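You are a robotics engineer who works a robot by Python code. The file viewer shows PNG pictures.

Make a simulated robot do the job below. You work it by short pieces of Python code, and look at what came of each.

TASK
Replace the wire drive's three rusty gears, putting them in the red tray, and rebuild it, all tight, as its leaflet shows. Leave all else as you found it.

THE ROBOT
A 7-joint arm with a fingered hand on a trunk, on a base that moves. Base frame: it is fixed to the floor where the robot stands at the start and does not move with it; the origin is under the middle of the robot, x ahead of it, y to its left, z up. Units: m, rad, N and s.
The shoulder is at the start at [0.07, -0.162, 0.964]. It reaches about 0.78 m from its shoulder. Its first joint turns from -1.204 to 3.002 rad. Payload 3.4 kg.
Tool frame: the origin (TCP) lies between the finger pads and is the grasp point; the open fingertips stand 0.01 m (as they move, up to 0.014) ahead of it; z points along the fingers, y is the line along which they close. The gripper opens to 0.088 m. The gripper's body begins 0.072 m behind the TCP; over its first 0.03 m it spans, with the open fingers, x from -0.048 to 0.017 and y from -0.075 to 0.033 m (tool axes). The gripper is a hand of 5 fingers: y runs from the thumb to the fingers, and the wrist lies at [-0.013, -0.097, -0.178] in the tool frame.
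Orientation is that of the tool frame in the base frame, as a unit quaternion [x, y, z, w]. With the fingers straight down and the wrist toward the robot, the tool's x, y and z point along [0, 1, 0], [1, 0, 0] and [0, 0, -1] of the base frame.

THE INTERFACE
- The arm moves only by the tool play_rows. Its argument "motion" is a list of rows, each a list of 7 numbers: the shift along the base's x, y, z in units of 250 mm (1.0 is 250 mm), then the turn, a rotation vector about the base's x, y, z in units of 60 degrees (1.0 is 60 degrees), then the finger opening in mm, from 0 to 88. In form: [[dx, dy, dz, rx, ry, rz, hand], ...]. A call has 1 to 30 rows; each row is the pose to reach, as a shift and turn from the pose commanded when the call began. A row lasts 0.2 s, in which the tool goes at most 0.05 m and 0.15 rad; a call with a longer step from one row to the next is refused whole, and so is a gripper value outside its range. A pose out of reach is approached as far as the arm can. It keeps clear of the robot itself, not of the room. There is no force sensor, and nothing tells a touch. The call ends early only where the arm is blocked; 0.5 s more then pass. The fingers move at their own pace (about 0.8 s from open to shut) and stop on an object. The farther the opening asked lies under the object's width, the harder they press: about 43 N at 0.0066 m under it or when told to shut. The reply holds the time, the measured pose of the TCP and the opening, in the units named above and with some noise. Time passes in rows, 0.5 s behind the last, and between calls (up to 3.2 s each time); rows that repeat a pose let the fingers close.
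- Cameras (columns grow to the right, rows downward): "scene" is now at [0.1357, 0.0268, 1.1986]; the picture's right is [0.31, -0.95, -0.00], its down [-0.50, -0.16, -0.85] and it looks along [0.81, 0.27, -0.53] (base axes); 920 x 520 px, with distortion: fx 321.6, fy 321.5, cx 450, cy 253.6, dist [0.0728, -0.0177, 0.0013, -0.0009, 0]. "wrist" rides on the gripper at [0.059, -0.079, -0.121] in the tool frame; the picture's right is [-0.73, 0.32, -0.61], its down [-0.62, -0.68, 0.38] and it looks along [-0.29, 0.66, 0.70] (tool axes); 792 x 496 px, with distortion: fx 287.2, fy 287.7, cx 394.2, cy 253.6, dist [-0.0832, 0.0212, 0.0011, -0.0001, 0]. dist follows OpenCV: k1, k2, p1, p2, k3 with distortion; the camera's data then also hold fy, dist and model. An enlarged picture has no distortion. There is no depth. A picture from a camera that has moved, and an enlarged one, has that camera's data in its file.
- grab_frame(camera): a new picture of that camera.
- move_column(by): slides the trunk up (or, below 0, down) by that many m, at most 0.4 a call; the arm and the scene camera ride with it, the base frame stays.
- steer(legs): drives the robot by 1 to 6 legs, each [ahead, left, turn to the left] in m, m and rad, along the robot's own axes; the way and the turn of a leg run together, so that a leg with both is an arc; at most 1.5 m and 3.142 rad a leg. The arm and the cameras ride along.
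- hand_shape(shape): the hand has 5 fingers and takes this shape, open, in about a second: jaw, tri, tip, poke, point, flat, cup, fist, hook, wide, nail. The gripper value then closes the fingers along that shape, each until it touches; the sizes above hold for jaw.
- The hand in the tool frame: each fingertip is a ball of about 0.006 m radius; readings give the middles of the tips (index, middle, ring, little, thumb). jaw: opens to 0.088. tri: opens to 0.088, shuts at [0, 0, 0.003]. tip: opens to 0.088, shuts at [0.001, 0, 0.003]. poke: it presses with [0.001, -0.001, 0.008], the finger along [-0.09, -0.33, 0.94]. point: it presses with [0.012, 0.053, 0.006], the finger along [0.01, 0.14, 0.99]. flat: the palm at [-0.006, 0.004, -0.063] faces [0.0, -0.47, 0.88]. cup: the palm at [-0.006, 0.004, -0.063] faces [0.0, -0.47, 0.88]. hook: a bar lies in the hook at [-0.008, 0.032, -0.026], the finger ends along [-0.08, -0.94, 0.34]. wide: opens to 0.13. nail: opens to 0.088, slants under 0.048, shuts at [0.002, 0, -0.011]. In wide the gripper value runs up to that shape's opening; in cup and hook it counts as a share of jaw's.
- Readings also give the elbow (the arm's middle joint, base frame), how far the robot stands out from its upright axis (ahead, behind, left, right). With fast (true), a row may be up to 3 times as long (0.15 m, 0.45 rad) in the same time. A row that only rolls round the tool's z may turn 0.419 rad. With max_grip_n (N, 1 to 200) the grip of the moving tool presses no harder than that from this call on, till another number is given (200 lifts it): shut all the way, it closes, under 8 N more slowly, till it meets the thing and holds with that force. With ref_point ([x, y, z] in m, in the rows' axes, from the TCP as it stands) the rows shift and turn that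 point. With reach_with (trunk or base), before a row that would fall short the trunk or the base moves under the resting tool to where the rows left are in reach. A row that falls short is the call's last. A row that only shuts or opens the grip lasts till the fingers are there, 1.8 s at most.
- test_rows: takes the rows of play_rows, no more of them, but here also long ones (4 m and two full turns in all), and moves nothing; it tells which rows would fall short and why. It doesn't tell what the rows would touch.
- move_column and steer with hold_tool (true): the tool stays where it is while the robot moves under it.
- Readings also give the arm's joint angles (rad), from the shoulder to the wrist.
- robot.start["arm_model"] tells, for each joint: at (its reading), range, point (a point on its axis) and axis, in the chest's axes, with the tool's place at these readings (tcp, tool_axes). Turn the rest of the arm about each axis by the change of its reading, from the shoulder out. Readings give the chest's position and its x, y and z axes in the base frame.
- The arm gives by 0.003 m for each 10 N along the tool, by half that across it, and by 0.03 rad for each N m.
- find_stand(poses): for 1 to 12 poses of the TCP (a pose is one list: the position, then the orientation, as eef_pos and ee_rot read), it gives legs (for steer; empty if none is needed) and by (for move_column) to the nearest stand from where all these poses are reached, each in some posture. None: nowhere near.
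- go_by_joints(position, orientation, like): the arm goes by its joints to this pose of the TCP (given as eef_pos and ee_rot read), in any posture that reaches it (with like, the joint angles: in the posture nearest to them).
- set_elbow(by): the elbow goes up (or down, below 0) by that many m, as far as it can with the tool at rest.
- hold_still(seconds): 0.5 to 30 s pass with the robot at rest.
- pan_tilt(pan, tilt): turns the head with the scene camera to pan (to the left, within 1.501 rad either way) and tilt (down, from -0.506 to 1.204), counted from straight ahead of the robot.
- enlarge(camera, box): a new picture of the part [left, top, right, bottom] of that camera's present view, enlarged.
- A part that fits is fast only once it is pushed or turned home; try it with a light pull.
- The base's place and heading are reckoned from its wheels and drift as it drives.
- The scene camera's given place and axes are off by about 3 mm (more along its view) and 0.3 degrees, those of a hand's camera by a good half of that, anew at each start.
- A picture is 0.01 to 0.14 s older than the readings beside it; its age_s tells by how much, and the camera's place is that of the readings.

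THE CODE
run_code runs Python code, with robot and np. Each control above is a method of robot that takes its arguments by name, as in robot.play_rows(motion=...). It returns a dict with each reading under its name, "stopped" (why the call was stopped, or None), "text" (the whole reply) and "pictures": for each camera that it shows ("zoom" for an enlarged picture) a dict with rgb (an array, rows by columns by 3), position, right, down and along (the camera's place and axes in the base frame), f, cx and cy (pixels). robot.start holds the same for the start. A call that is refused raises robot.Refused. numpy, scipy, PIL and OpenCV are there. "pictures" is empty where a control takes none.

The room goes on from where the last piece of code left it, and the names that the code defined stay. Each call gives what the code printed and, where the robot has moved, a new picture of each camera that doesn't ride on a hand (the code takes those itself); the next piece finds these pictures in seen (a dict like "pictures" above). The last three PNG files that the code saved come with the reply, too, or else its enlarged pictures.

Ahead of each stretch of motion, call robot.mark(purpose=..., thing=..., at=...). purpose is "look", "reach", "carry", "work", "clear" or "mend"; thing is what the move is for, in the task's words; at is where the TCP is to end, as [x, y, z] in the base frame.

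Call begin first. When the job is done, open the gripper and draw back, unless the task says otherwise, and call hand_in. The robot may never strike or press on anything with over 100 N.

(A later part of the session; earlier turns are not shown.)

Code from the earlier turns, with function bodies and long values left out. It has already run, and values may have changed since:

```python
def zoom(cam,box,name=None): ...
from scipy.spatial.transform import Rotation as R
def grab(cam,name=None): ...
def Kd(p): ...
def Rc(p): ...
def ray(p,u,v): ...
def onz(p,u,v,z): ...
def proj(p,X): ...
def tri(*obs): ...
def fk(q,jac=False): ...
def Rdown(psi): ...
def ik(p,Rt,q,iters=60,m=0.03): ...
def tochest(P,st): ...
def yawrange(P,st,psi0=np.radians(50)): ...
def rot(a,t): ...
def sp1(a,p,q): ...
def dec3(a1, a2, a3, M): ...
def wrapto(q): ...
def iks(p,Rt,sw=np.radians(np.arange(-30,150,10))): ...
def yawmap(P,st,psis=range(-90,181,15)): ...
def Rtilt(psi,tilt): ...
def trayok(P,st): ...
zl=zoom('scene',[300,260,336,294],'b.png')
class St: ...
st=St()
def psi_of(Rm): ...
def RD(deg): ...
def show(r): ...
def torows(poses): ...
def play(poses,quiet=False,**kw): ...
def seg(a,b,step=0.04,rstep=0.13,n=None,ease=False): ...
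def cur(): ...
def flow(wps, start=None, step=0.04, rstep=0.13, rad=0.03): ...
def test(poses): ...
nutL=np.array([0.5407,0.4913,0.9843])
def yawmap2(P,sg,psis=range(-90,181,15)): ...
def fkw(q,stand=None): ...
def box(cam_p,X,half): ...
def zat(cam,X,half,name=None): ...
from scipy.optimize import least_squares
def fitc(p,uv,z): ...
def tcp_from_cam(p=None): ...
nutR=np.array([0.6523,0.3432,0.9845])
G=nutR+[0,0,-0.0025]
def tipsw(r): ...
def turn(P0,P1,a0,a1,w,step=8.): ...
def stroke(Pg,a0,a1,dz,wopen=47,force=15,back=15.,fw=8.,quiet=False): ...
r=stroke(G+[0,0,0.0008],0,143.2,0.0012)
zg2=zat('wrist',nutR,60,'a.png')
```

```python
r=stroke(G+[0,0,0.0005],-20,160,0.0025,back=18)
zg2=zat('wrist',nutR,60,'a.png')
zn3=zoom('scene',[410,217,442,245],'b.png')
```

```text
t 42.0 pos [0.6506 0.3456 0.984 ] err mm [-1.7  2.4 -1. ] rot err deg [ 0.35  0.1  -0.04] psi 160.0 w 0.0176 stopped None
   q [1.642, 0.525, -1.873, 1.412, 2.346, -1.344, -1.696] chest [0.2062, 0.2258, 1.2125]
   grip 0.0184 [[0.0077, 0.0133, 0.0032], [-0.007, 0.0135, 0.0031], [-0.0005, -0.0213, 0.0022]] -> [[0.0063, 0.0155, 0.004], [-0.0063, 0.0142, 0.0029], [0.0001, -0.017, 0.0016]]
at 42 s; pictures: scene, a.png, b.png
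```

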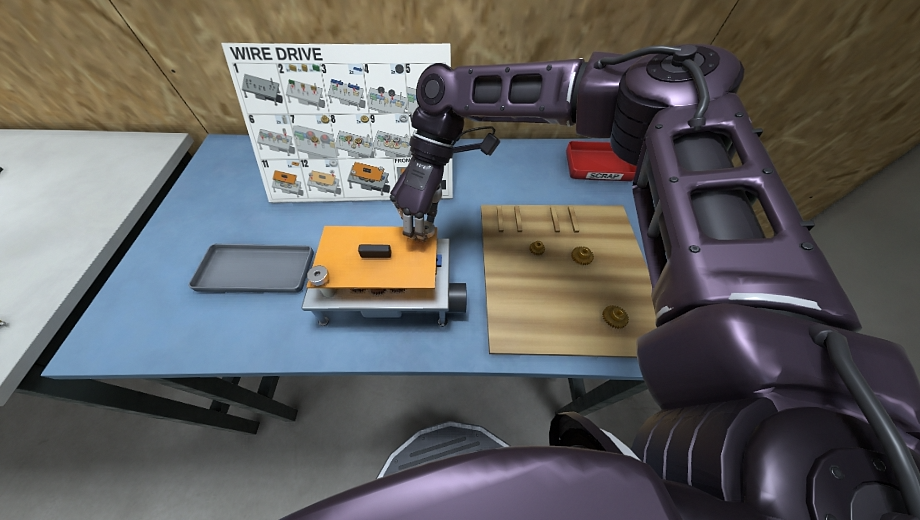

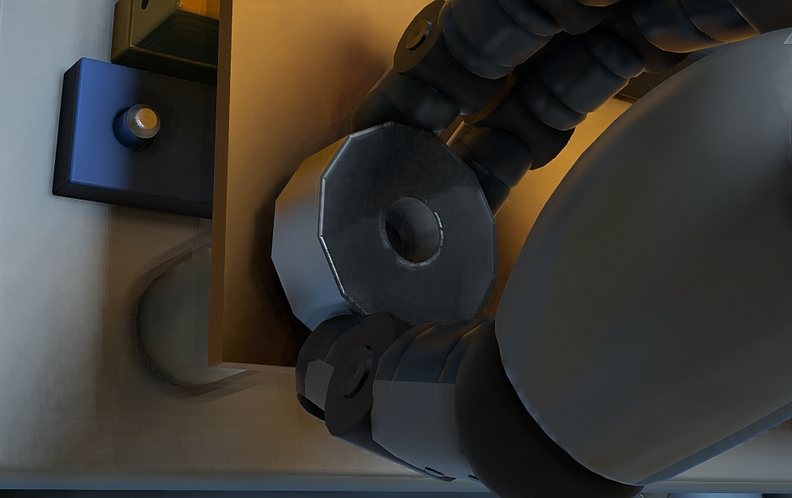

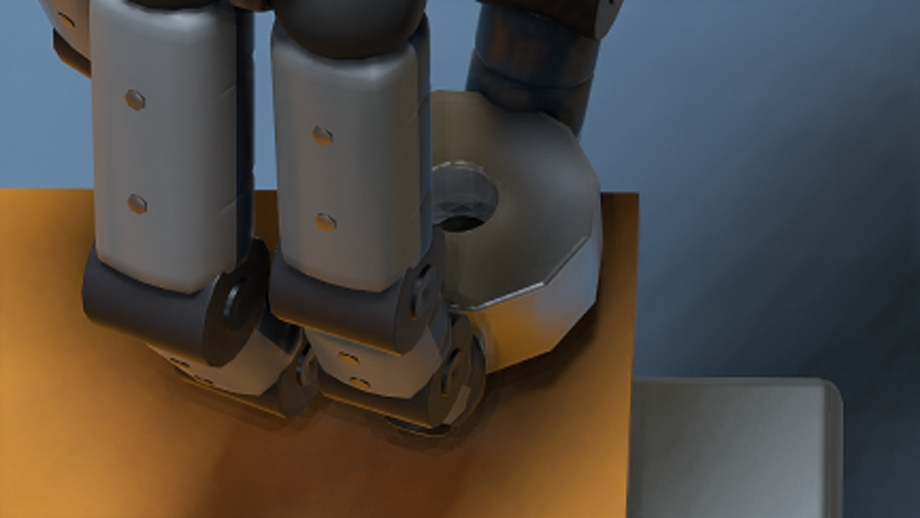

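```python
r=stroke(G+[0,0,0.0012],-20,160,0.003,back=18)
zn3=zoom('scene',[410,217,442,245],'b.png')
```

```text
t 52.6 pos [0.6514 0.3456 0.9843] err mm [-0.9  2.4 -1.9] rot err deg [0.6  0.14 0.21] psi 160.2 w 0.0202 stopped None
   q [1.574, 0.539, -1.766, 1.41, 2.267, -1.389, -1.662] chest [0.2052, 0.2262, 1.2151]
   grip 0.0217 [[0.0068, 0.0142, 0.0029], [-0.007, 0.0138, 0.003], [0.0007, -0.0211, 0.0016]] -> [[0.0066, 0.0153, 0.0033], [-0.0075, 0.0154, 0.0031], [0.0003, -0.0185, 0.0026]]
at 53 s; pictures: scene, b.png
```

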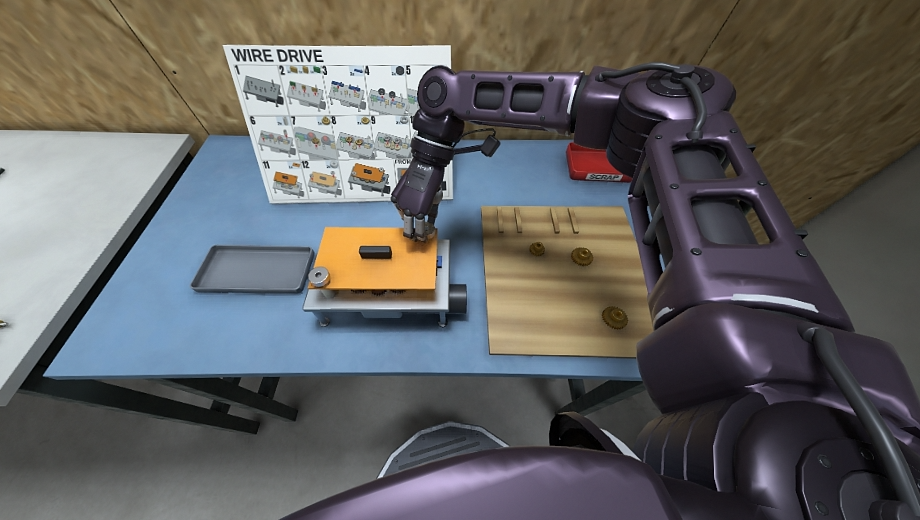

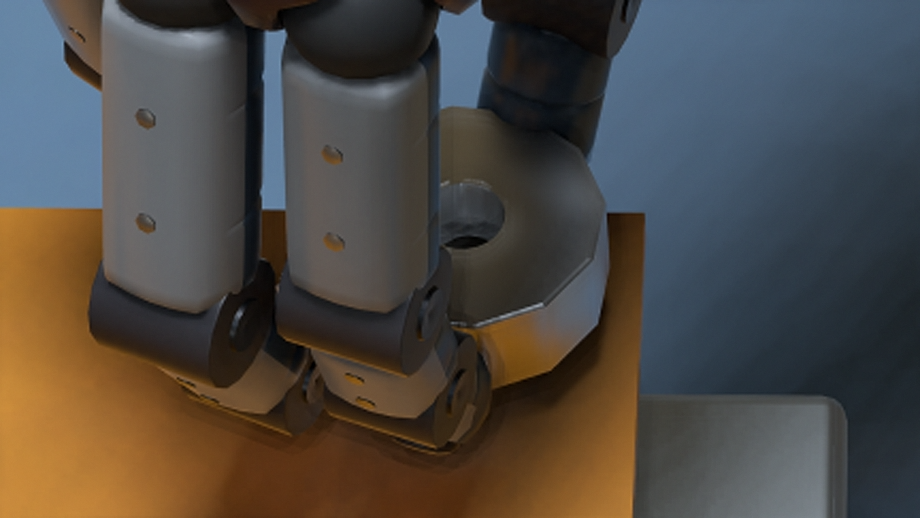

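```python
r=stroke(G+[0,0,0.0018],-20,160,0.003,back=18)
zn3=zoom('scene',[410,217,442,245],'b.png')
```

```text
t 63.5 pos [0.6499 0.3433 0.9851] err mm [-2.4  0.1 -1.7] rot err deg [ 0.4   0.42 -0.11] psi 159.9 w 0.019 stopped None
   q [1.635, 0.531, -1.857, 1.41, 2.34, -1.354, -1.693] chest [0.2054, 0.2245, 1.2119]
   grip 0.0202 [[0.0068, 0.0137, 0.0037], [-0.0078, 0.0143, 0.0025], [-0.0013, -0.02, 0.0019]] -> [[0.0071, 0.0155, 0.004], [-0.0079, 0.0148, 0.0033], [-0.0016, -0.0182, 0.0025]]
at 64 s; pictures: scene, b.png
```

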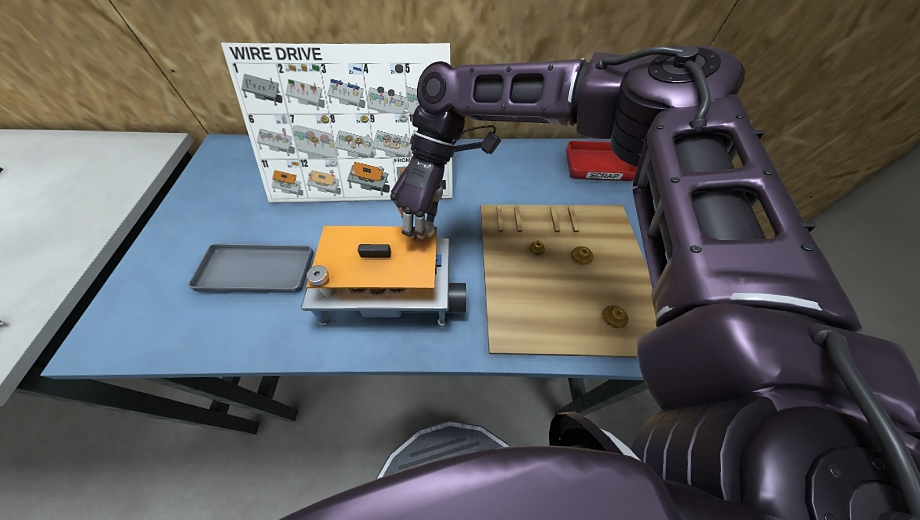

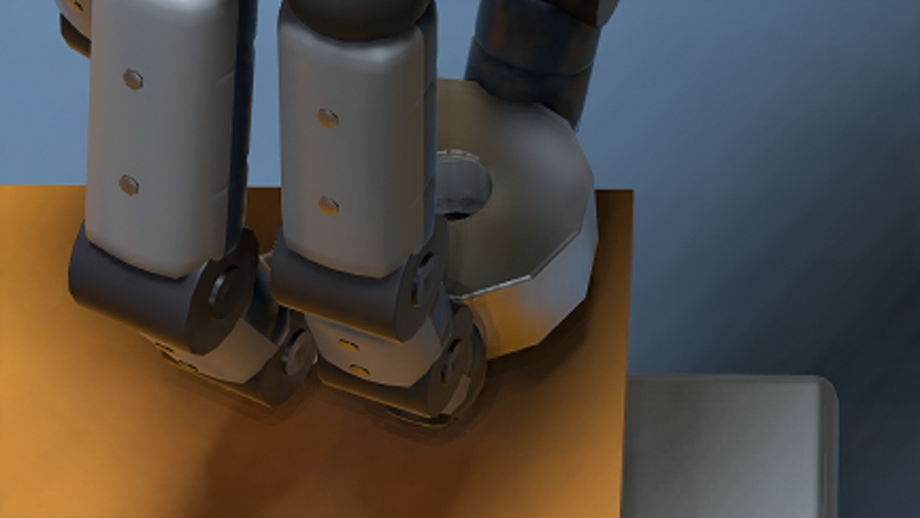

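```python
r=stroke(G+[0,0,0.0025],-20,160,0.0035,back=18)
zn3=zoom('scene',[410,217,442,245],'b.png')
```

```text
t 74.5 pos [0.6507 0.3458 0.9866] err mm [-1.6  2.6 -1.4] rot err deg [0.28 0.2  0.21] psi 160.2 w 0.0176 stopped None
   q [1.641, 0.524, -1.861, 1.408, 2.34, -1.356, -1.693] chest [0.2053, 0.2249, 1.2134]
   grip 0.0213 [[0.0076, 0.014, 0.0034], [-0.007, 0.0152, 0.0024], [0.0001, -0.0202, 0.002]] -> [[0.0065, 0.0154, 0.0041], [-0.0084, 0.0137, 0.0028], [-0.0009, -0.0183, 0.002]]
at 74 s; pictures: scene, b.png
```

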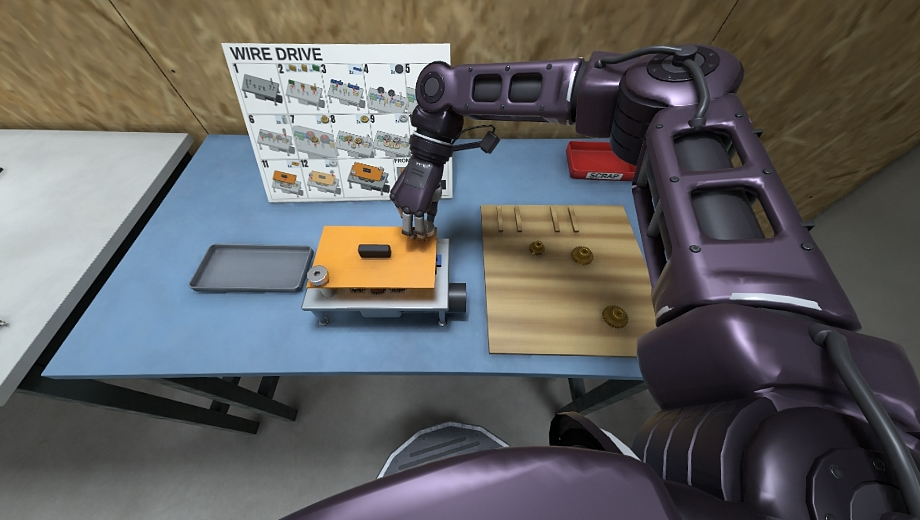

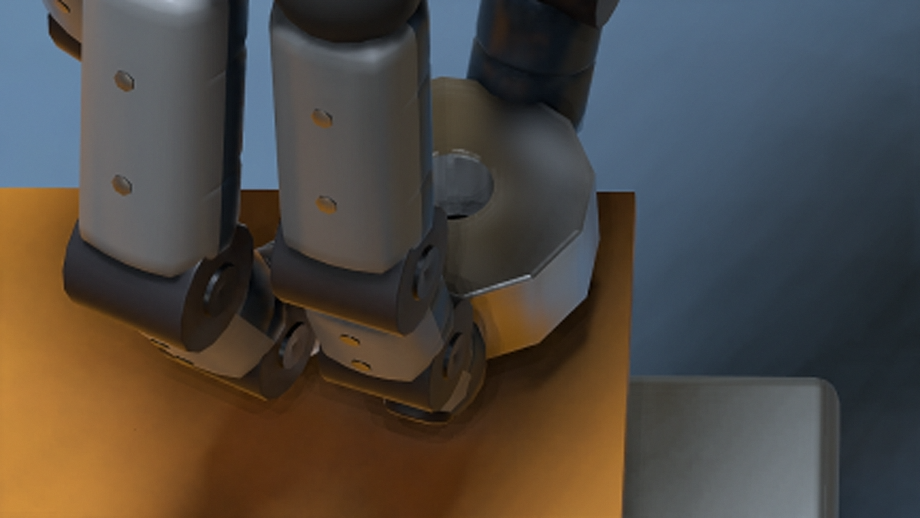

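```python
r=stroke(G+[0,0,0.0032],-20,160,0.0035,back=18)
zn3=zoom('scene',[410,217,442,245],'b.png')
```

```text
t 85.0 pos [0.6513 0.3454 0.9866] err mm [-1.   2.2 -2.1] rot err deg [0.25 0.04 0.05] psi 160.0 w 0.0178 stopped None
   q [1.578, 0.538, -1.765, 1.41, 2.267, -1.393, -1.653] chest [0.2047, 0.2256, 1.2166]
   grip 0.0196 [[0.0075, 0.0144, 0.0038], [-0.0079, 0.014, 0.0033], [0.0002, -0.0199, 0.0029]] -> [[0.0072, 0.0162, 0.0046], [-0.0074, 0.0145, 0.0032], [-0.0013, -0.0185, 0.0021]]
at 85 s; pictures: scene, b.png
```

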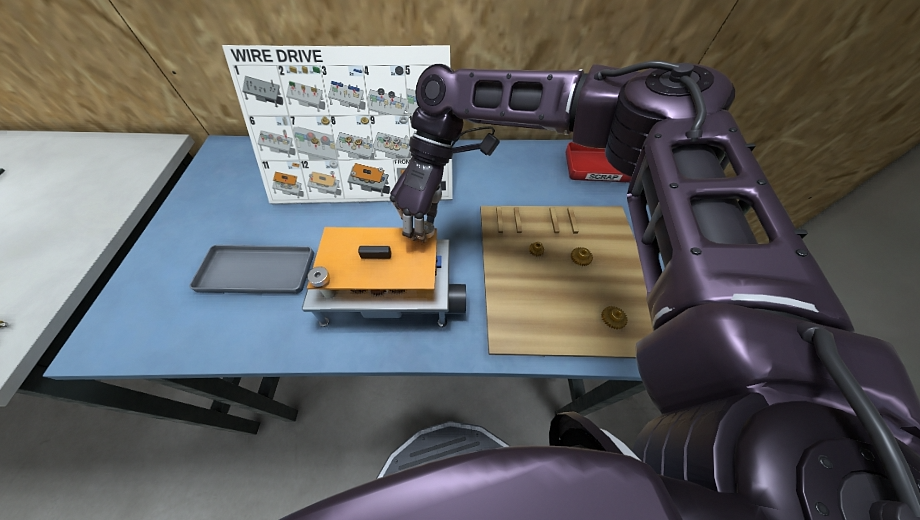

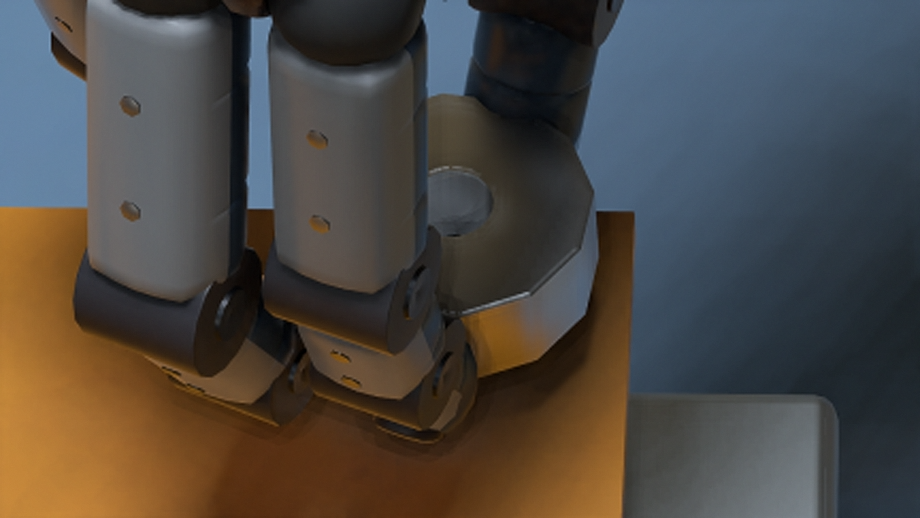

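```python
r=stroke(G+[0,0,0.0038],-20,160,0.0035,back=18)
zn3=zoom('scene',[410,217,442,245],'b.png')
```

```text
t 95.5 pos [0.6514 0.3428 0.9869] err mm [-0.9 -0.4 -2.4] rot err deg [ 0.28  0.2  -0.2 ] psi 159.8 w 0.0194 stopped None
   q [1.651, 0.529, -1.873, 1.417, 2.351, -1.347, -1.689] chest [0.2054, 0.2242, 1.2107]
   grip 0.0234 [[0.0071, 0.0134, 0.0035], [-0.0074, 0.0145, 0.0032], [0.0002, -0.0202, 0.0018]] -> [[0.0068, 0.0162, 0.0047], [-0.008, 0.0151, 0.0034], [-0.0007, -0.0182, 0.0016]]
at 95 s; pictures: scene, b.png
```

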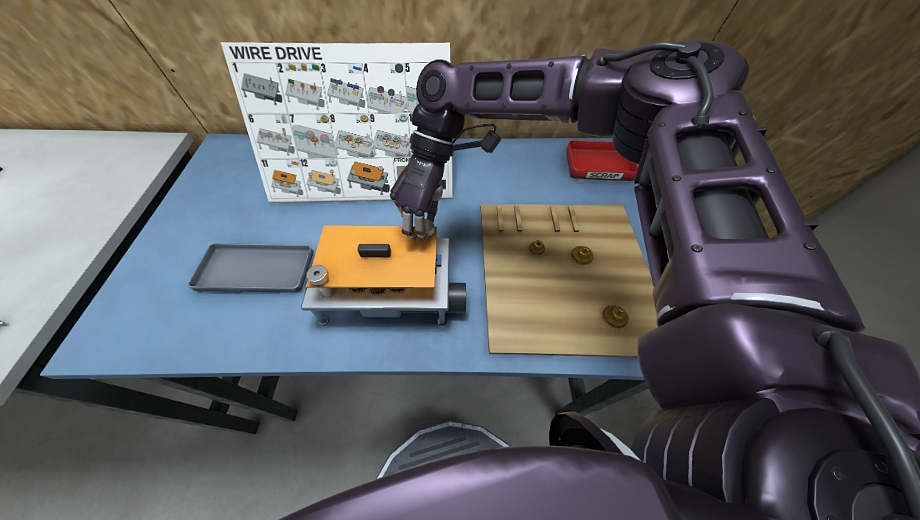

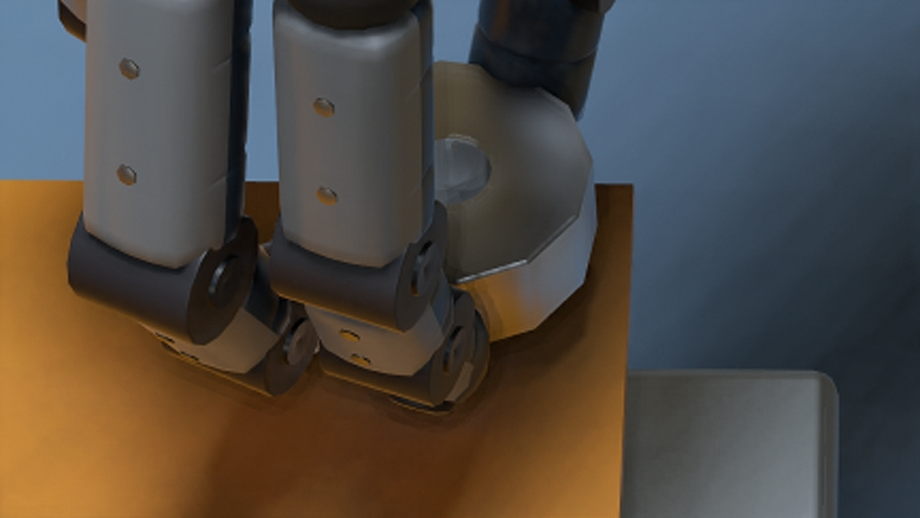

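```python
r=stroke(G+[0,0,0.0044],-20,160,0.0035,back=18)
zn3=zoom('scene',[410,217,442,245],'b.png')
```

```text
t 106.2 pos [0.6492 0.3458 0.9905] err mm [-3.1  2.6  0.6] rot err deg [ 0.23 -0.12 -0.04] psi 160.0 w 0.0192 stopped None
   q [1.566, 0.543, -1.731, 1.414, 2.246, -1.41, -1.635] chest [0.205, 0.2232, 1.2166]
   grip 0.0209 [[0.0077, 0.0138, 0.0037], [-0.0064, 0.0145, 0.0033], [-0.0003, -0.0206, 0.0022]] -> [[0.008, 0.0148, 0.0037], [-0.0073, 0.0146, 0.0026], [-0.0022, -0.0193, 0.0021]]
at 106 s; pictures: scene, b.png
```

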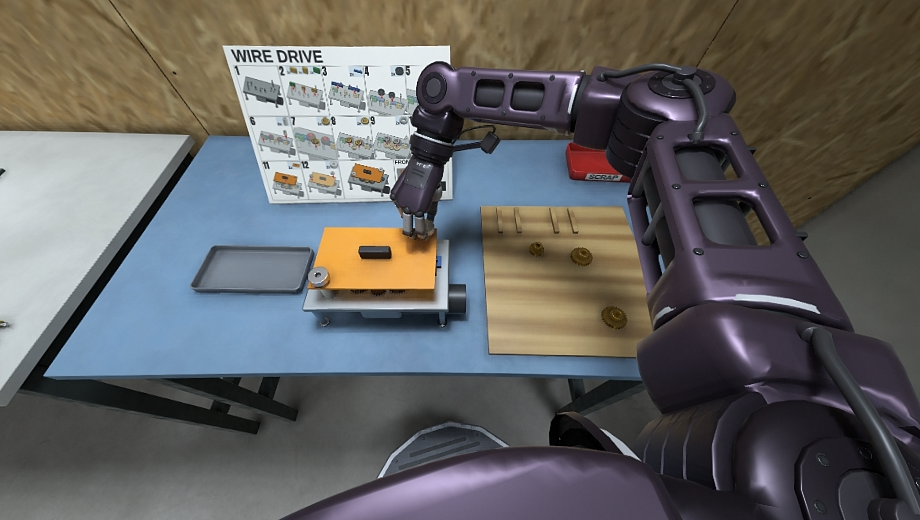

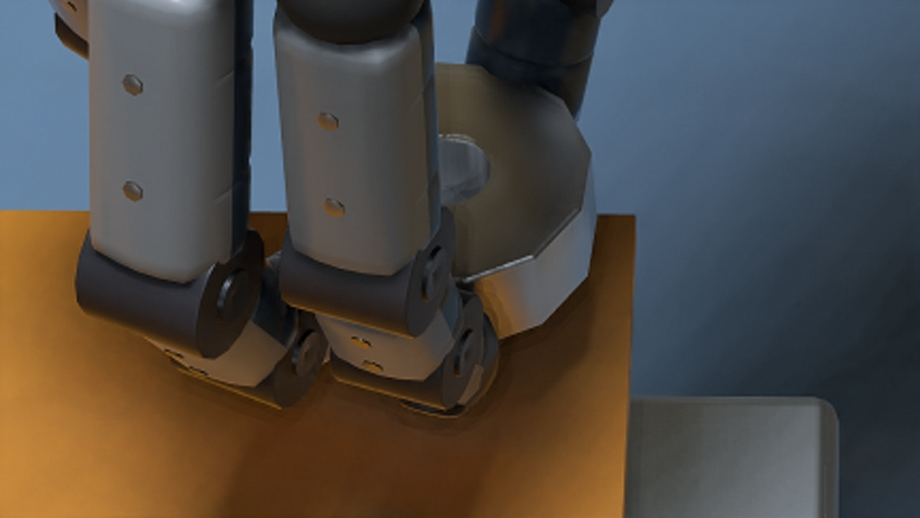

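```python
BO=np.array([0.4973,0.2108]);BU=np.array([np.cos(np.radians(8.2)),np.sin(np.radians(8.2))]);BV=np.array([BU[1],-BU[0]])
def B(u,v,z): return np.r_[BO+u*BU+v*BV,z]
zfree=zat('wrist',st.P,60,'c.png')
pA=B(0.225,0.035,0.8675)
robot.mark(purpose='carry',thing='right cover nut',at=list(pA))
ps=flow([(st.P+[0,0,0.035],RD(158),0),(np.r_[pA[:2]+[-0.01,0.02],1.01],RD(105),0),(pA+[0,0,0.015],RD(90),0)],step=0.035,rad=0.05)
test(ps)
r=play(ps)
print(r['fingertips'])
zh1=zat('wrist',st.P,60,'a.png')
zn4=zoom('scene',[410,217,442,245],'b.png')
```

```text
every row is in reach
fingertips at the last pose, as now bent (base frame): [[0.717, 0.223, 0.878], [0.732, 0.223, 0.879], [0.746, 0.205, 0.937], [0.756, 0.203, 0.941], [0.727, 0.189, 0.88]]
t 109.4 pos [0.7258 0.2084 0.8815] err mm [ 0.8  0.2 -1. ] rot err deg [ 0.23 -0.   -0.11] psi 89.9 w 0.0181 stopped None
   q [1.475, 1.056, -1.984, 1.635, 2.089, -0.595, -0.983] chest [0.2055, 0.223, 1.2134]
[[0.0068, 0.0144, 0.0044], [-0.0082, 0.0135, 0.0041], [-0.0208, -0.0032, -0.0553], [-0.031, -0.0049, -0.0588], [0.0004, -0.021, 0.0031]]
at 109 s; pictures: scene, c.png, a.png, b.png
```

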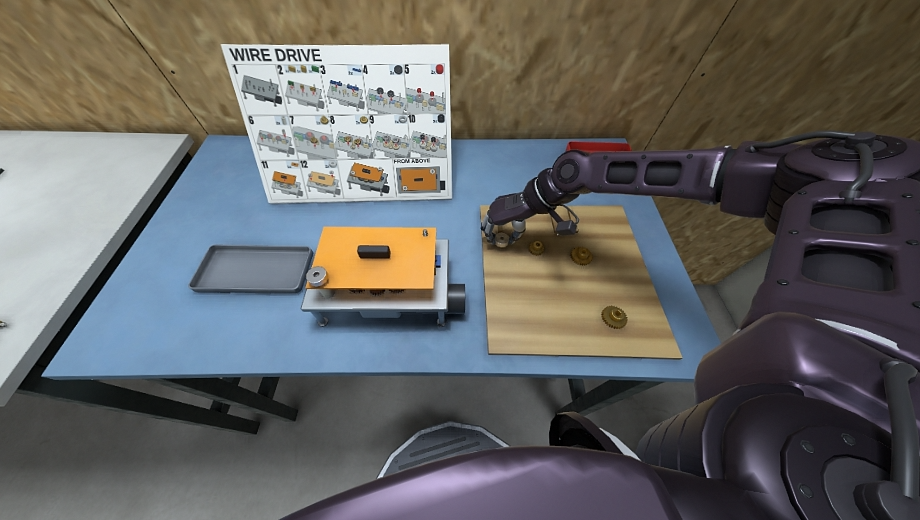

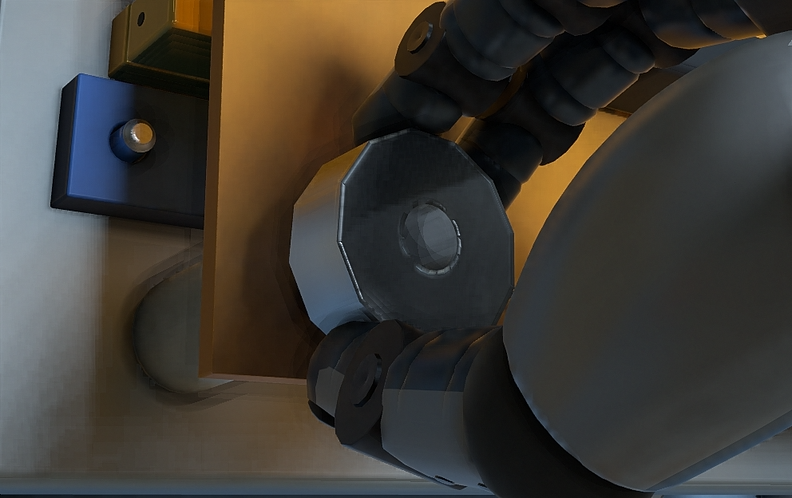

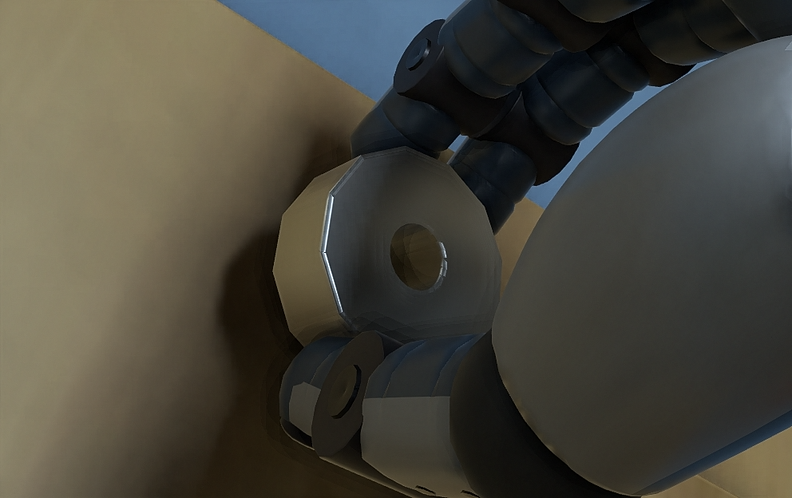

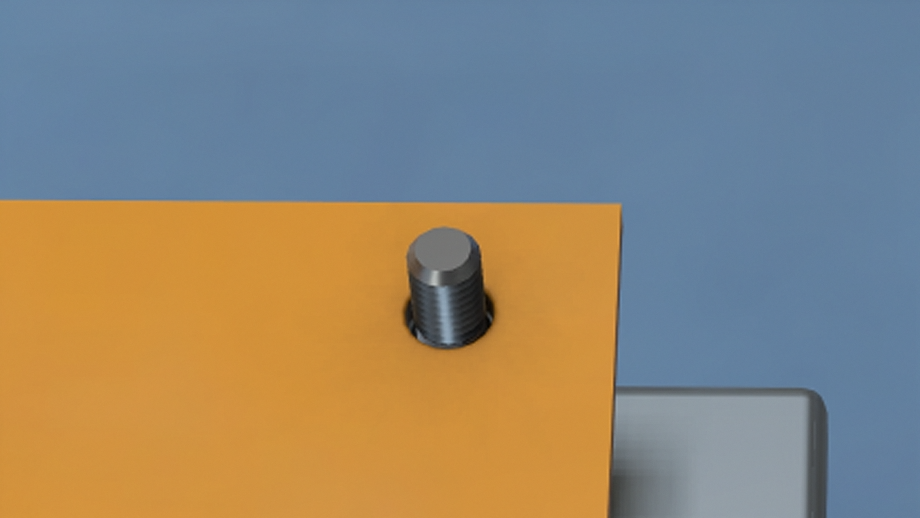

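```python
def intool(z):
    # the same wrist picture with its camera given in the tool frame
    a,b=z['tcp'] if 'tcp' in z else (None,None)
    q=dict(z);q['position']=b.T@(np.array(z['position'])-a)
    for k in ('right','down','along'): q[k]=b.T@np.array(z[k])
    return q
def zat(cam,X,half,name=None):
    p=grab(cam);b=box(p,X,half);H,Wd=p['rgb'].shape[:2]
    b=[max(0,b[0]),max(0,b[1]),min(Wd,b[2]),min(H,b[3])]
    z=zoom(cam,[float(x) for x in b],name);z['P']=st.P.copy();z['R']=st.R.copy();z['tcp']=tcp_from_cam();return z
zh1['tcp']=tcp_from_cam()
def polyfit(p,uv,idx,rad,c0,n=12,sgn=1):
    uv=np.array(uv,float);best=None
    def pts_(x):
        a=x[5]+sgn*np.array(idx)*2*np.pi/n
        return x[:3]+R.from_rotvec([x[3],x[4],0]).apply(np.c_[rad*np.cos(a),rad*np.sin(a),0*a])
    for a0 in np.arange(0,6.28,0.8):
        s=least_squares(lambda x:np.r_[(proj(p,pts_(x))-uv).ravel(),x[3:5]*3],np.r_[c0,0,0,a0])
        if np.abs(s.x[3:5]).max()<0.6 and (best is None or s.cost<best.cost): best=s
    return best
for sg in (1,-1):
    s=polyfit(intool(zh1),[(448,168),(405,146),(360,156),(330,193),(323,253),(342,313),(498,268)],[0,1,2,3,4,5,-2],0.015,[0,0,-0.004],sgn=sg)
    if s: print(sg,s.x[:3]*1e3,np.degrees(s.x[3:]),s.cost)
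zs5=zat('scene',st.P,20,'a.png')
```

```text
-1 [ 0.1567 -3.3979 -4.4093] [ 3.0848  3.9764 87.7288] 10.983979117541923
at 109 s; pictures: a.png
```

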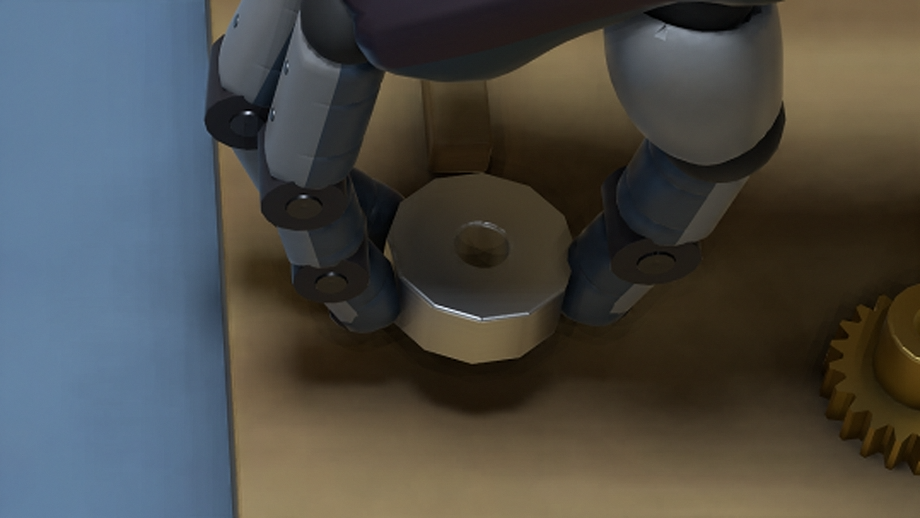

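```python
r=play(seg(cur(),(pA,RD(90),0),step=0.006))
za=zat('wrist',st.P,60,'a.png')
robot.mark(purpose='clear',thing='right cover nut',at=list(pA+[0,0,0.05]))
r=play([(pA,RD(90),46)],quiet=True)
zb=zat('wrist',st.P,60,'b.png')
robot.mark(purpose='reach',thing='left cover nut',at=list(nutL+[0,0,-0.0025]))
ps=flow([(pA+[0,0,0.06],RD(88),47),(np.array([0.70,0.24,1.035]),RD(75),47),(nutL+[0,0,0.05],RD(23),47),(nutL+[0,0,0.025],RD(18),47)],step=0.04,rad=0.05)
test(ps)
r=play(ps)
zl2=zat('wrist',nutL,60,'c.png');print(proj(zl2,nutL))
```

```text
t 110.6 pos [0.7257 0.2084 0.8708] err mm [0.7 0.2 3.3] rot err deg [ 0.34 -0.   -0.11] psi 89.9 w 0.0203 stopped None
   q [1.433, 1.044, -1.97, 1.609, 2.098, -0.578, -1.012] chest [0.2052, 0.2221, 1.2138]
every row is in reach
fingertips at the last pose, as now bent (base frame): [[0.566, 0.507, 1.005], [0.569, 0.493, 1.006], [0.541, 0.469, 1.056], [0.544, 0.46, 1.061], [0.513, 0.482, 1.006]]
t 116.2 pos [0.5422 0.4918 1.0103] err mm [1.5 0.5 1. ] rot err deg [0.13 0.19 0.14] psi 18.1 w 0.0471 stopped None
   q [1.906, -0.056, -1.969, 1.951, 1.159, -1.395, 2.182] chest [0.2058, 0.2249, 1.2175]
[401.577  242.2711]
at 116 s; pictures: scene, a.png, b.png, c.png
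```

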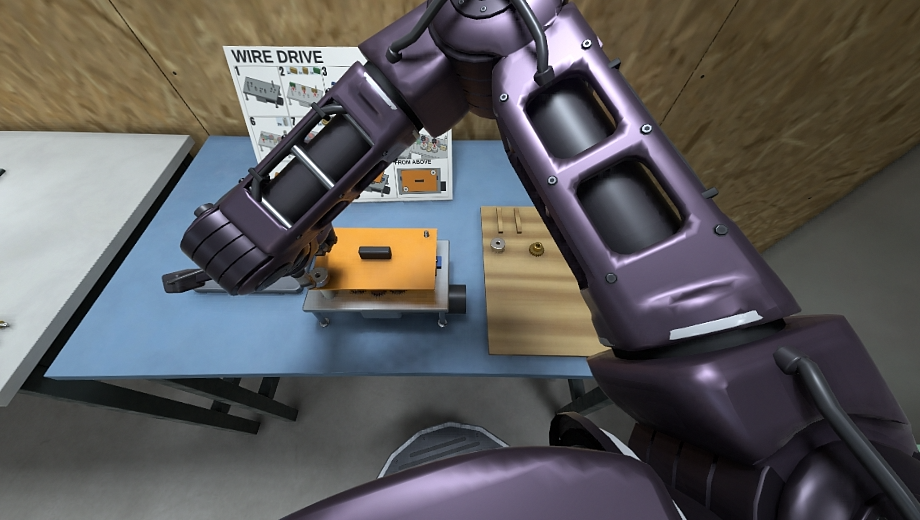

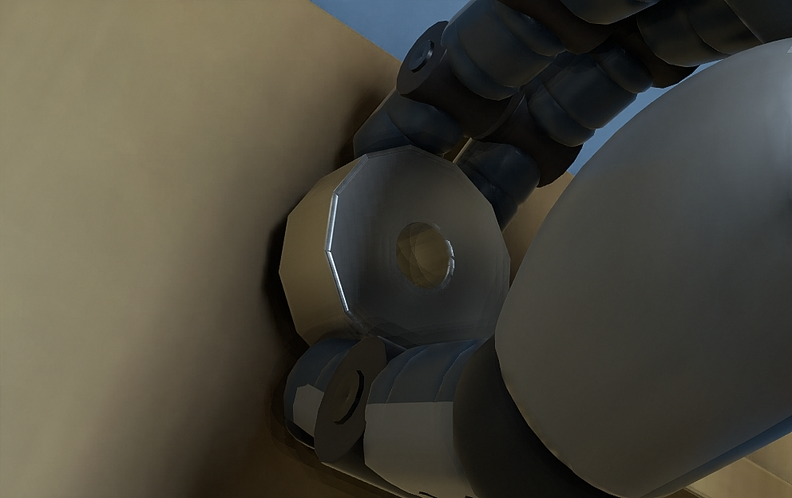

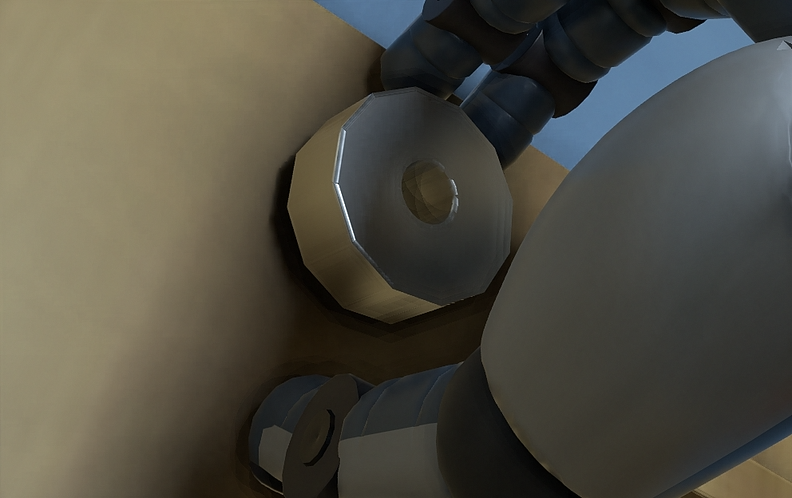

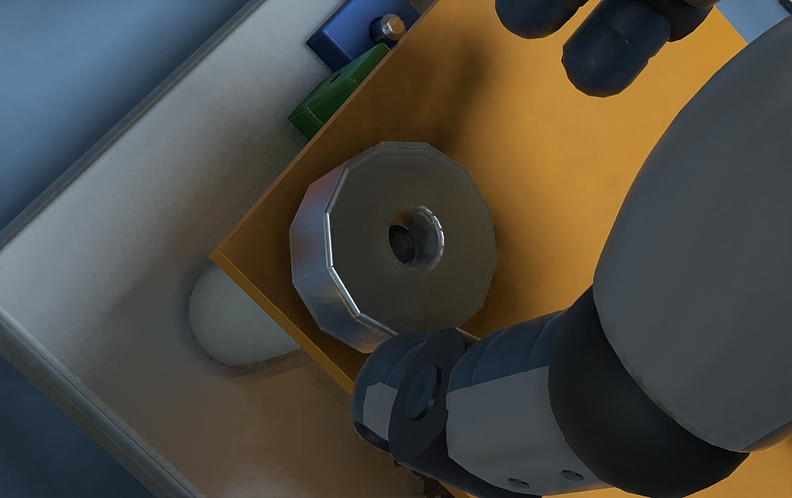

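```python
vl=[(426,142),(382,142),(344,168),(327,212),(331,267),(355,313),(466,168),(492,211),(497,262),(481,307)]
for z in (0.9835,0.9845,0.9855):
    a=fitc(zl2,vl,z);print(z,a[0],a[1])
print(np.degrees(np.arctan2(*(a[2]-a[0][:2]).T[::-1]))%30)
print(zl2['tcp'][0],st.P)
print(fitc(zl,[(472,79),(541,96),(584,145),(586,208),(549,272),(481,319),(403,338),(332,319),(291,268),(289,205),(328,141),(394,97)],0.9845)[:2])
Gl=nutL+[0,0,-0.0025]
test(turn(Gl,Gl,18,0,47,15)+turn(Gl,Gl,0,185,47,8))
```

```text
0.9835 [0.5436 0.4902 0.015 ] 0.00026939998992969727
0.9845 [0.543  0.4905 0.0149] 0.00026758706949369694
0.9855 [0.5424 0.4907 0.0148] 0.00026577414904146134
[8.5478 8.9917 9.7852 7.8617 8.1193 5.7524 7.5816 6.9945 6.1943 6.2124]
[0.5436 0.4922 1.0108] [0.5407 0.4913 1.0093]
(array([0.5403, 0.4914, 0.0149]), np.float64(0.00014513605711810248))
every row is in reach
fingertips at the last pose, as now bent (base frame): [[0.512, 0.482, 0.979], [0.511, 0.496, 0.979], [0.545, 0.513, 1.029], [0.545, 0.523, 1.034], [0.571, 0.494, 0.98]]
at 116 s; pictures: scene
```

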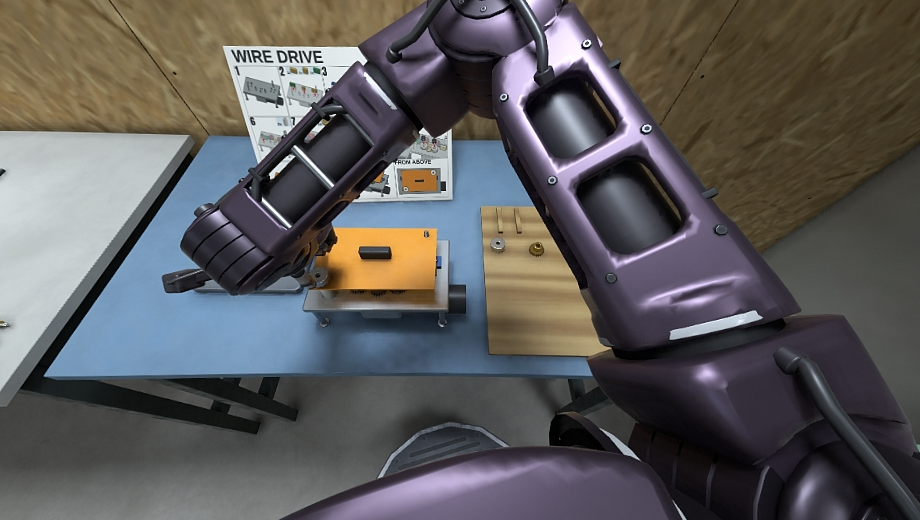

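```python
def TP(ax,a,off): return np.array(ax,float)+off*np.array([np.cos(np.radians(a)),np.sin(np.radians(a)),0])
def arc(ax,a0,a1,dz,w,off,step=8.):
    n=max(1,int(np.ceil(abs(a1-a0)/step-1e-6)));ax=np.array(ax,float)
    return [(TP(ax+[0,0,dz*t],a0+(a1-a0)*t,off),RD(a0+(a1-a0)*t),w) for t in np.arange(1,n+1)/n]
def psi_now():
    a=psi_of(st.R);return a+360 if a<-100 else a
def stroke(ax,a0,a1,dz,wopen=47,force=15,back=18.,fw=8.,off=0.002,quiet=False):
    ax=np.array(ax,float);Pg=TP(ax,a0,off)
    ps=[(st.P.copy(),st.R.copy(),wopen)]+turn(st.P,st.P,psi_now(),a0,wopen,back)+[(Pg,RD(a0),wopen-8),(Pg,RD(a0),0)]
    play(ps,quiet=True,max_grip_n=force)
    if st.last['stopped']: return st.last
    t0=st.last['fingertips']
    r=play(arc(ax,a0,a1,dz,0,off,fw),quiet=quiet)
    if not quiet: print('   grip',[t0[i] for i in (0,1,4)],'->',[r['fingertips'][i] for i in (0,1,4)])
    return r
nutL=np.array([0.5412,0.4905,0.9845]);Gl=nutL+[0,0,-0.002]
Pg=TP(Gl,3,0.002)
play(seg(cur(),(Pg,RD(3),44),step=0.01,rstep=0.1),quiet=True)
robot.mark(purpose='work',thing='left cover nut',at=list(Gl))
r=play([(Pg,RD(3),0)],max_grip_n=25);print(r['fingertips'])
za=zat('wrist',nutL,60,'a.png')
r=play(arc(Gl,3,183,0.0008,0,0.002));print(r['fingertips'])
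zb=zat('wrist',nutL,60,'b.png')
zl3=zoom('scene',[300,260,336,294],'c.png')
```

```text
t 119.6 pos [0.5435 0.4928 0.9819] err mm [ 0.3  2.2 -0.6] rot err deg [-0.08 -0.08  0.08] psi 3.1 w 0.0158 stopped None
   q [1.904, -0.183, -2.066, 1.843, 1.278, -1.415, 2.419] chest [0.2053, 0.226, 1.2196]
[[0.0063, 0.012, 0.0035], [-0.0119, 0.0098, 0.0032], [-0.0208, -0.0058, -0.0521], [-0.0299, -0.0066, -0.057], [0.0014, -0.022, 0.0022]]
t 124.7 pos [0.5366 0.4923 0.983 ] err mm [-2.6  1.9 -0.3] rot err deg [0.32 0.17 0.24] psi -176.8 w 0.0152 stopped None
   q [1.59, -0.024, -1.833, 1.155, 2.353, -1.421, -1.77] chest [0.2049, 0.2246, 1.2191]
[[0.004, 0.0129, 0.0042], [-0.0058, 0.0114, 0.0031], [-0.0212, -0.0034, -0.0548], [-0.0311, -0.0046, -0.0587], [-0.0013, -0.0201, 0.0026]]
at 125 s; pictures: scene, a.png, b.png, c.png
```

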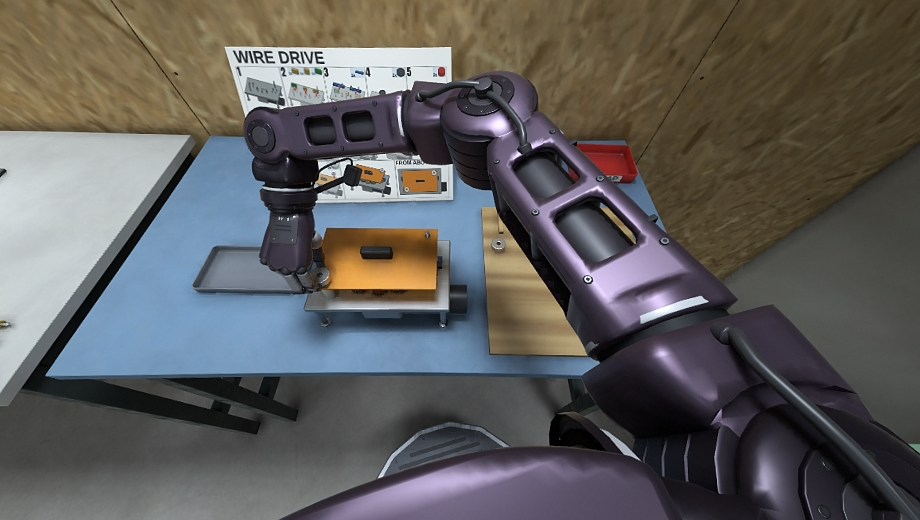

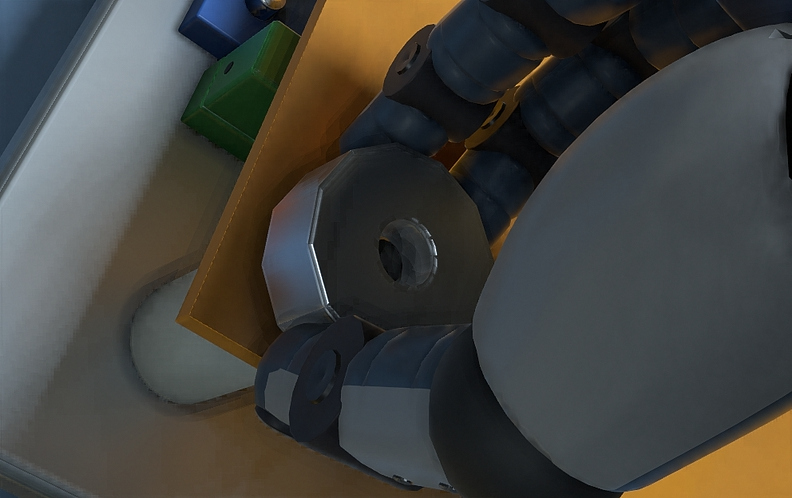

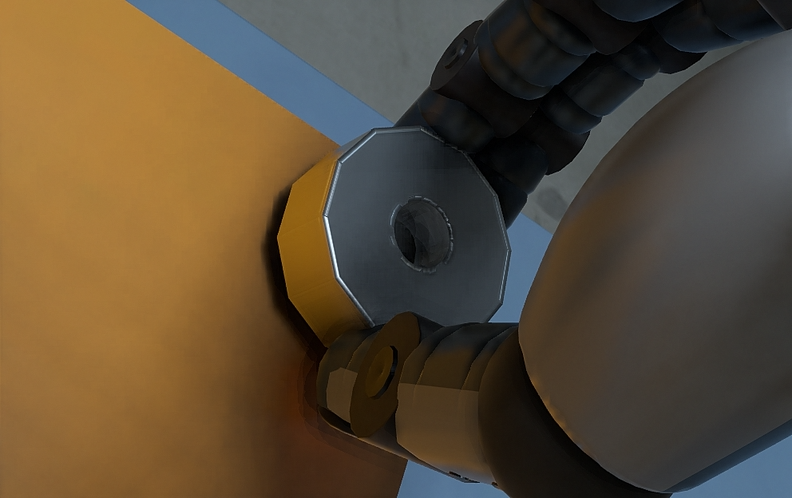

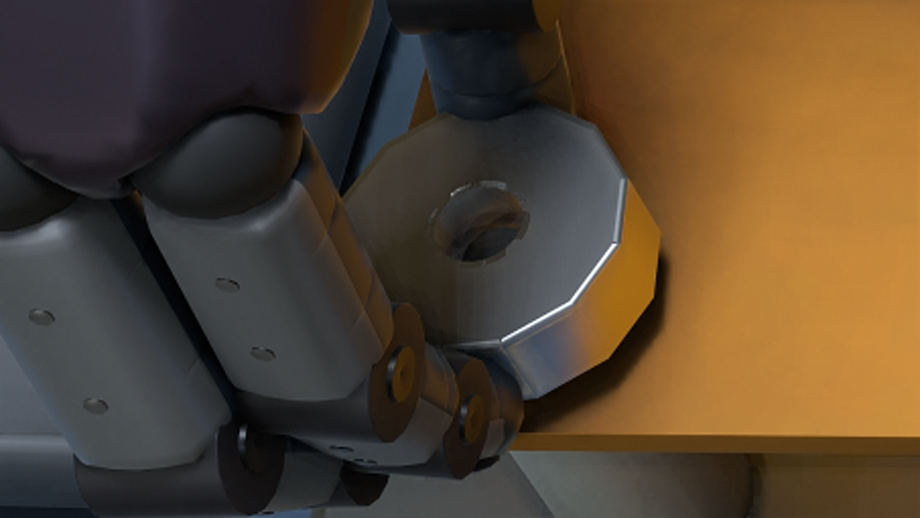

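```python
nutL=np.array([0.5403,0.4917,0.9845]);Gl=nutL+[0,0,-0.002]
for k in range(1,8):
    r=stroke(Gl+[0,0,0.00057*k],10,175,0.001 if k<7 else 0.0035)
    if r['stopped']: break
    if k==4: z=zoom('scene',[300,260,336,294],'a.png')
zb=zat('wrist',nutL,60,'b.png')
zl3=zoom('scene',[300,260,336,294],'c.png')
```

```text
t 131.6 pos [0.5367 0.4919 0.9842] err mm [-1.6  0.   0.1] rot err deg [ 0.09  0.08 22.25] psi -162.8 w 0.0179 stopped None
   q [1.838, -0.246, -2.328, 1.059, 2.859, -1.41, -2.239] chest [0.2066, 0.2243, 1.2168]
   grip [[0.0069, 0.0303, 0.0027], [-0.0081, 0.0292, 0.0035], [-0.0003, -0.03, 0.0033]] -> [[0.0074, 0.0135, 0.0036], [-0.0074, 0.0115, 0.0034], [-0.0003, -0.0214, 0.0028]]
t 138.1 pos [0.5338 0.4894 0.987 ] err mm [-4.5 -2.5  2.4] rot err deg [ 0.08 -0.09 23.39] psi -161.6 w 0.0172 stopped None
   q [1.859, -0.258, -2.339, 1.073, 2.876, -1.414, -2.255] chest [0.2086, 0.2231, 1.2155]
   grip [[0.0069, 0.0288, 0.003], [-0.0067, 0.0286, 0.0027], [0.0003, -0.0313, 0.0024]] -> [[0.0078, 0.0096, 0.0031], [-0.0062, 0.0098, 0.0032], [0.0043, -0.024, 0.0035]]
t 144.9 pos [0.529  0.4866 0.9877] err mm [-9.3 -5.3  2.5] rot err deg [-0.35 -0.48 24.79] psi -160.2 w 0.0115 stopped None
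   q [1.866, -0.264, -2.334, 1.087, 2.864, -1.415, -2.251] chest [0.21, 0.2213, 1.2151]
   grip [[0.0072, 0.0293, 0.0029], [-0.0074, 0.029, 0.0039], [0.0005, -0.0301, 0.0017]] -> [[0.0076, 0.005, 0.0039], [-0.0074, 0.0064, 0.0015], [0.0133, -0.022, 0.0025]]
t 152.0 pos [0.52   0.492  0.9911] err mm [-18.3   0.1   5.3] rot err deg [-0.45 -1.04 27.02] psi -158.0 w 0.0022 stopped None
   q [1.869, -0.284, -2.321, 1.093, 2.848, -1.415, -2.257] chest [0.2041, 0.2237, 1.2192]
   grip [[0.0079, 0.0299, 0.004], [-0.0078, 0.0294, 0.0026], [0.0002, -0.0301, 0.0033]] -> [[0.0068, 0.0035, 0.0042], [-0.0082, -0.0034, -0.0001], [0.0091, -0.0025, -0.0013]]
t 159.4 pos [0.516  0.495  0.9913] err mm [-22.3   3.1   4.9] rot err deg [-0.63 -1.36 27.59] psi -157.4 w 0.0 stopped None
   q [1.878, -0.3, -2.325, 1.096, 2.854, -1.41, -2.26] chest [0.2064, 0.2234, 1.2175]
   grip [[0.0069, 0.0294, 0.0041], [-0.0074, 0.0289, 0.0032], [-0.0004, -0.0302, 0.0011]] -> [[0.007, 0.0054, 0.0043], [-0.0082, -0.006, -0.0017], [0.0012, 0.001, -0.0003]]
t 166.2 pos [0.5108 0.4945 0.9925] err mm [-27.5   2.6   5.6] rot err deg [-0.14 -1.39 30.  ] psi -155.0 w 0.0 stopped None
   q [1.895, -0.311, -2.328, 1.115, 2.859, -1.408, -2.288] chest [0.2059, 0.225, 1.2175]
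   grip [[0.0078, 0.0301, 0.0033], [-0.007, 0.0288, 0.0047], [0.0011, -0.0295, 0.0028]] -> [[0.0078, 0.0004, 0.0015], [-0.0091, -0.0028, 0.0014], [0.0, 0.0019, -0.0001]]
t 173.3 pos [0.5066 0.4936 0.9953] err mm [-31.7   1.7   5.3] rot err deg [-0.09 -1.97 32.99] psi -152.0 w 0.0 stopped None
   q [1.915, -0.328, -2.33, 1.126, 2.859, -1.415, -2.32] chest [0.2057, 0.2252, 1.2166]
   grip [[0.0073, 0.0301, 0.0033], [-0.0079, 0.0294, 0.0026], [0.0, -0.03, 0.0014]] -> [[0.0067, 0.0025, 0.0029], [-0.0076, -0.0057, -0.0015], [0.0002, 0.006, -0.001]]
at 173 s; pictures: scene, a.png, b.png, c.png
```

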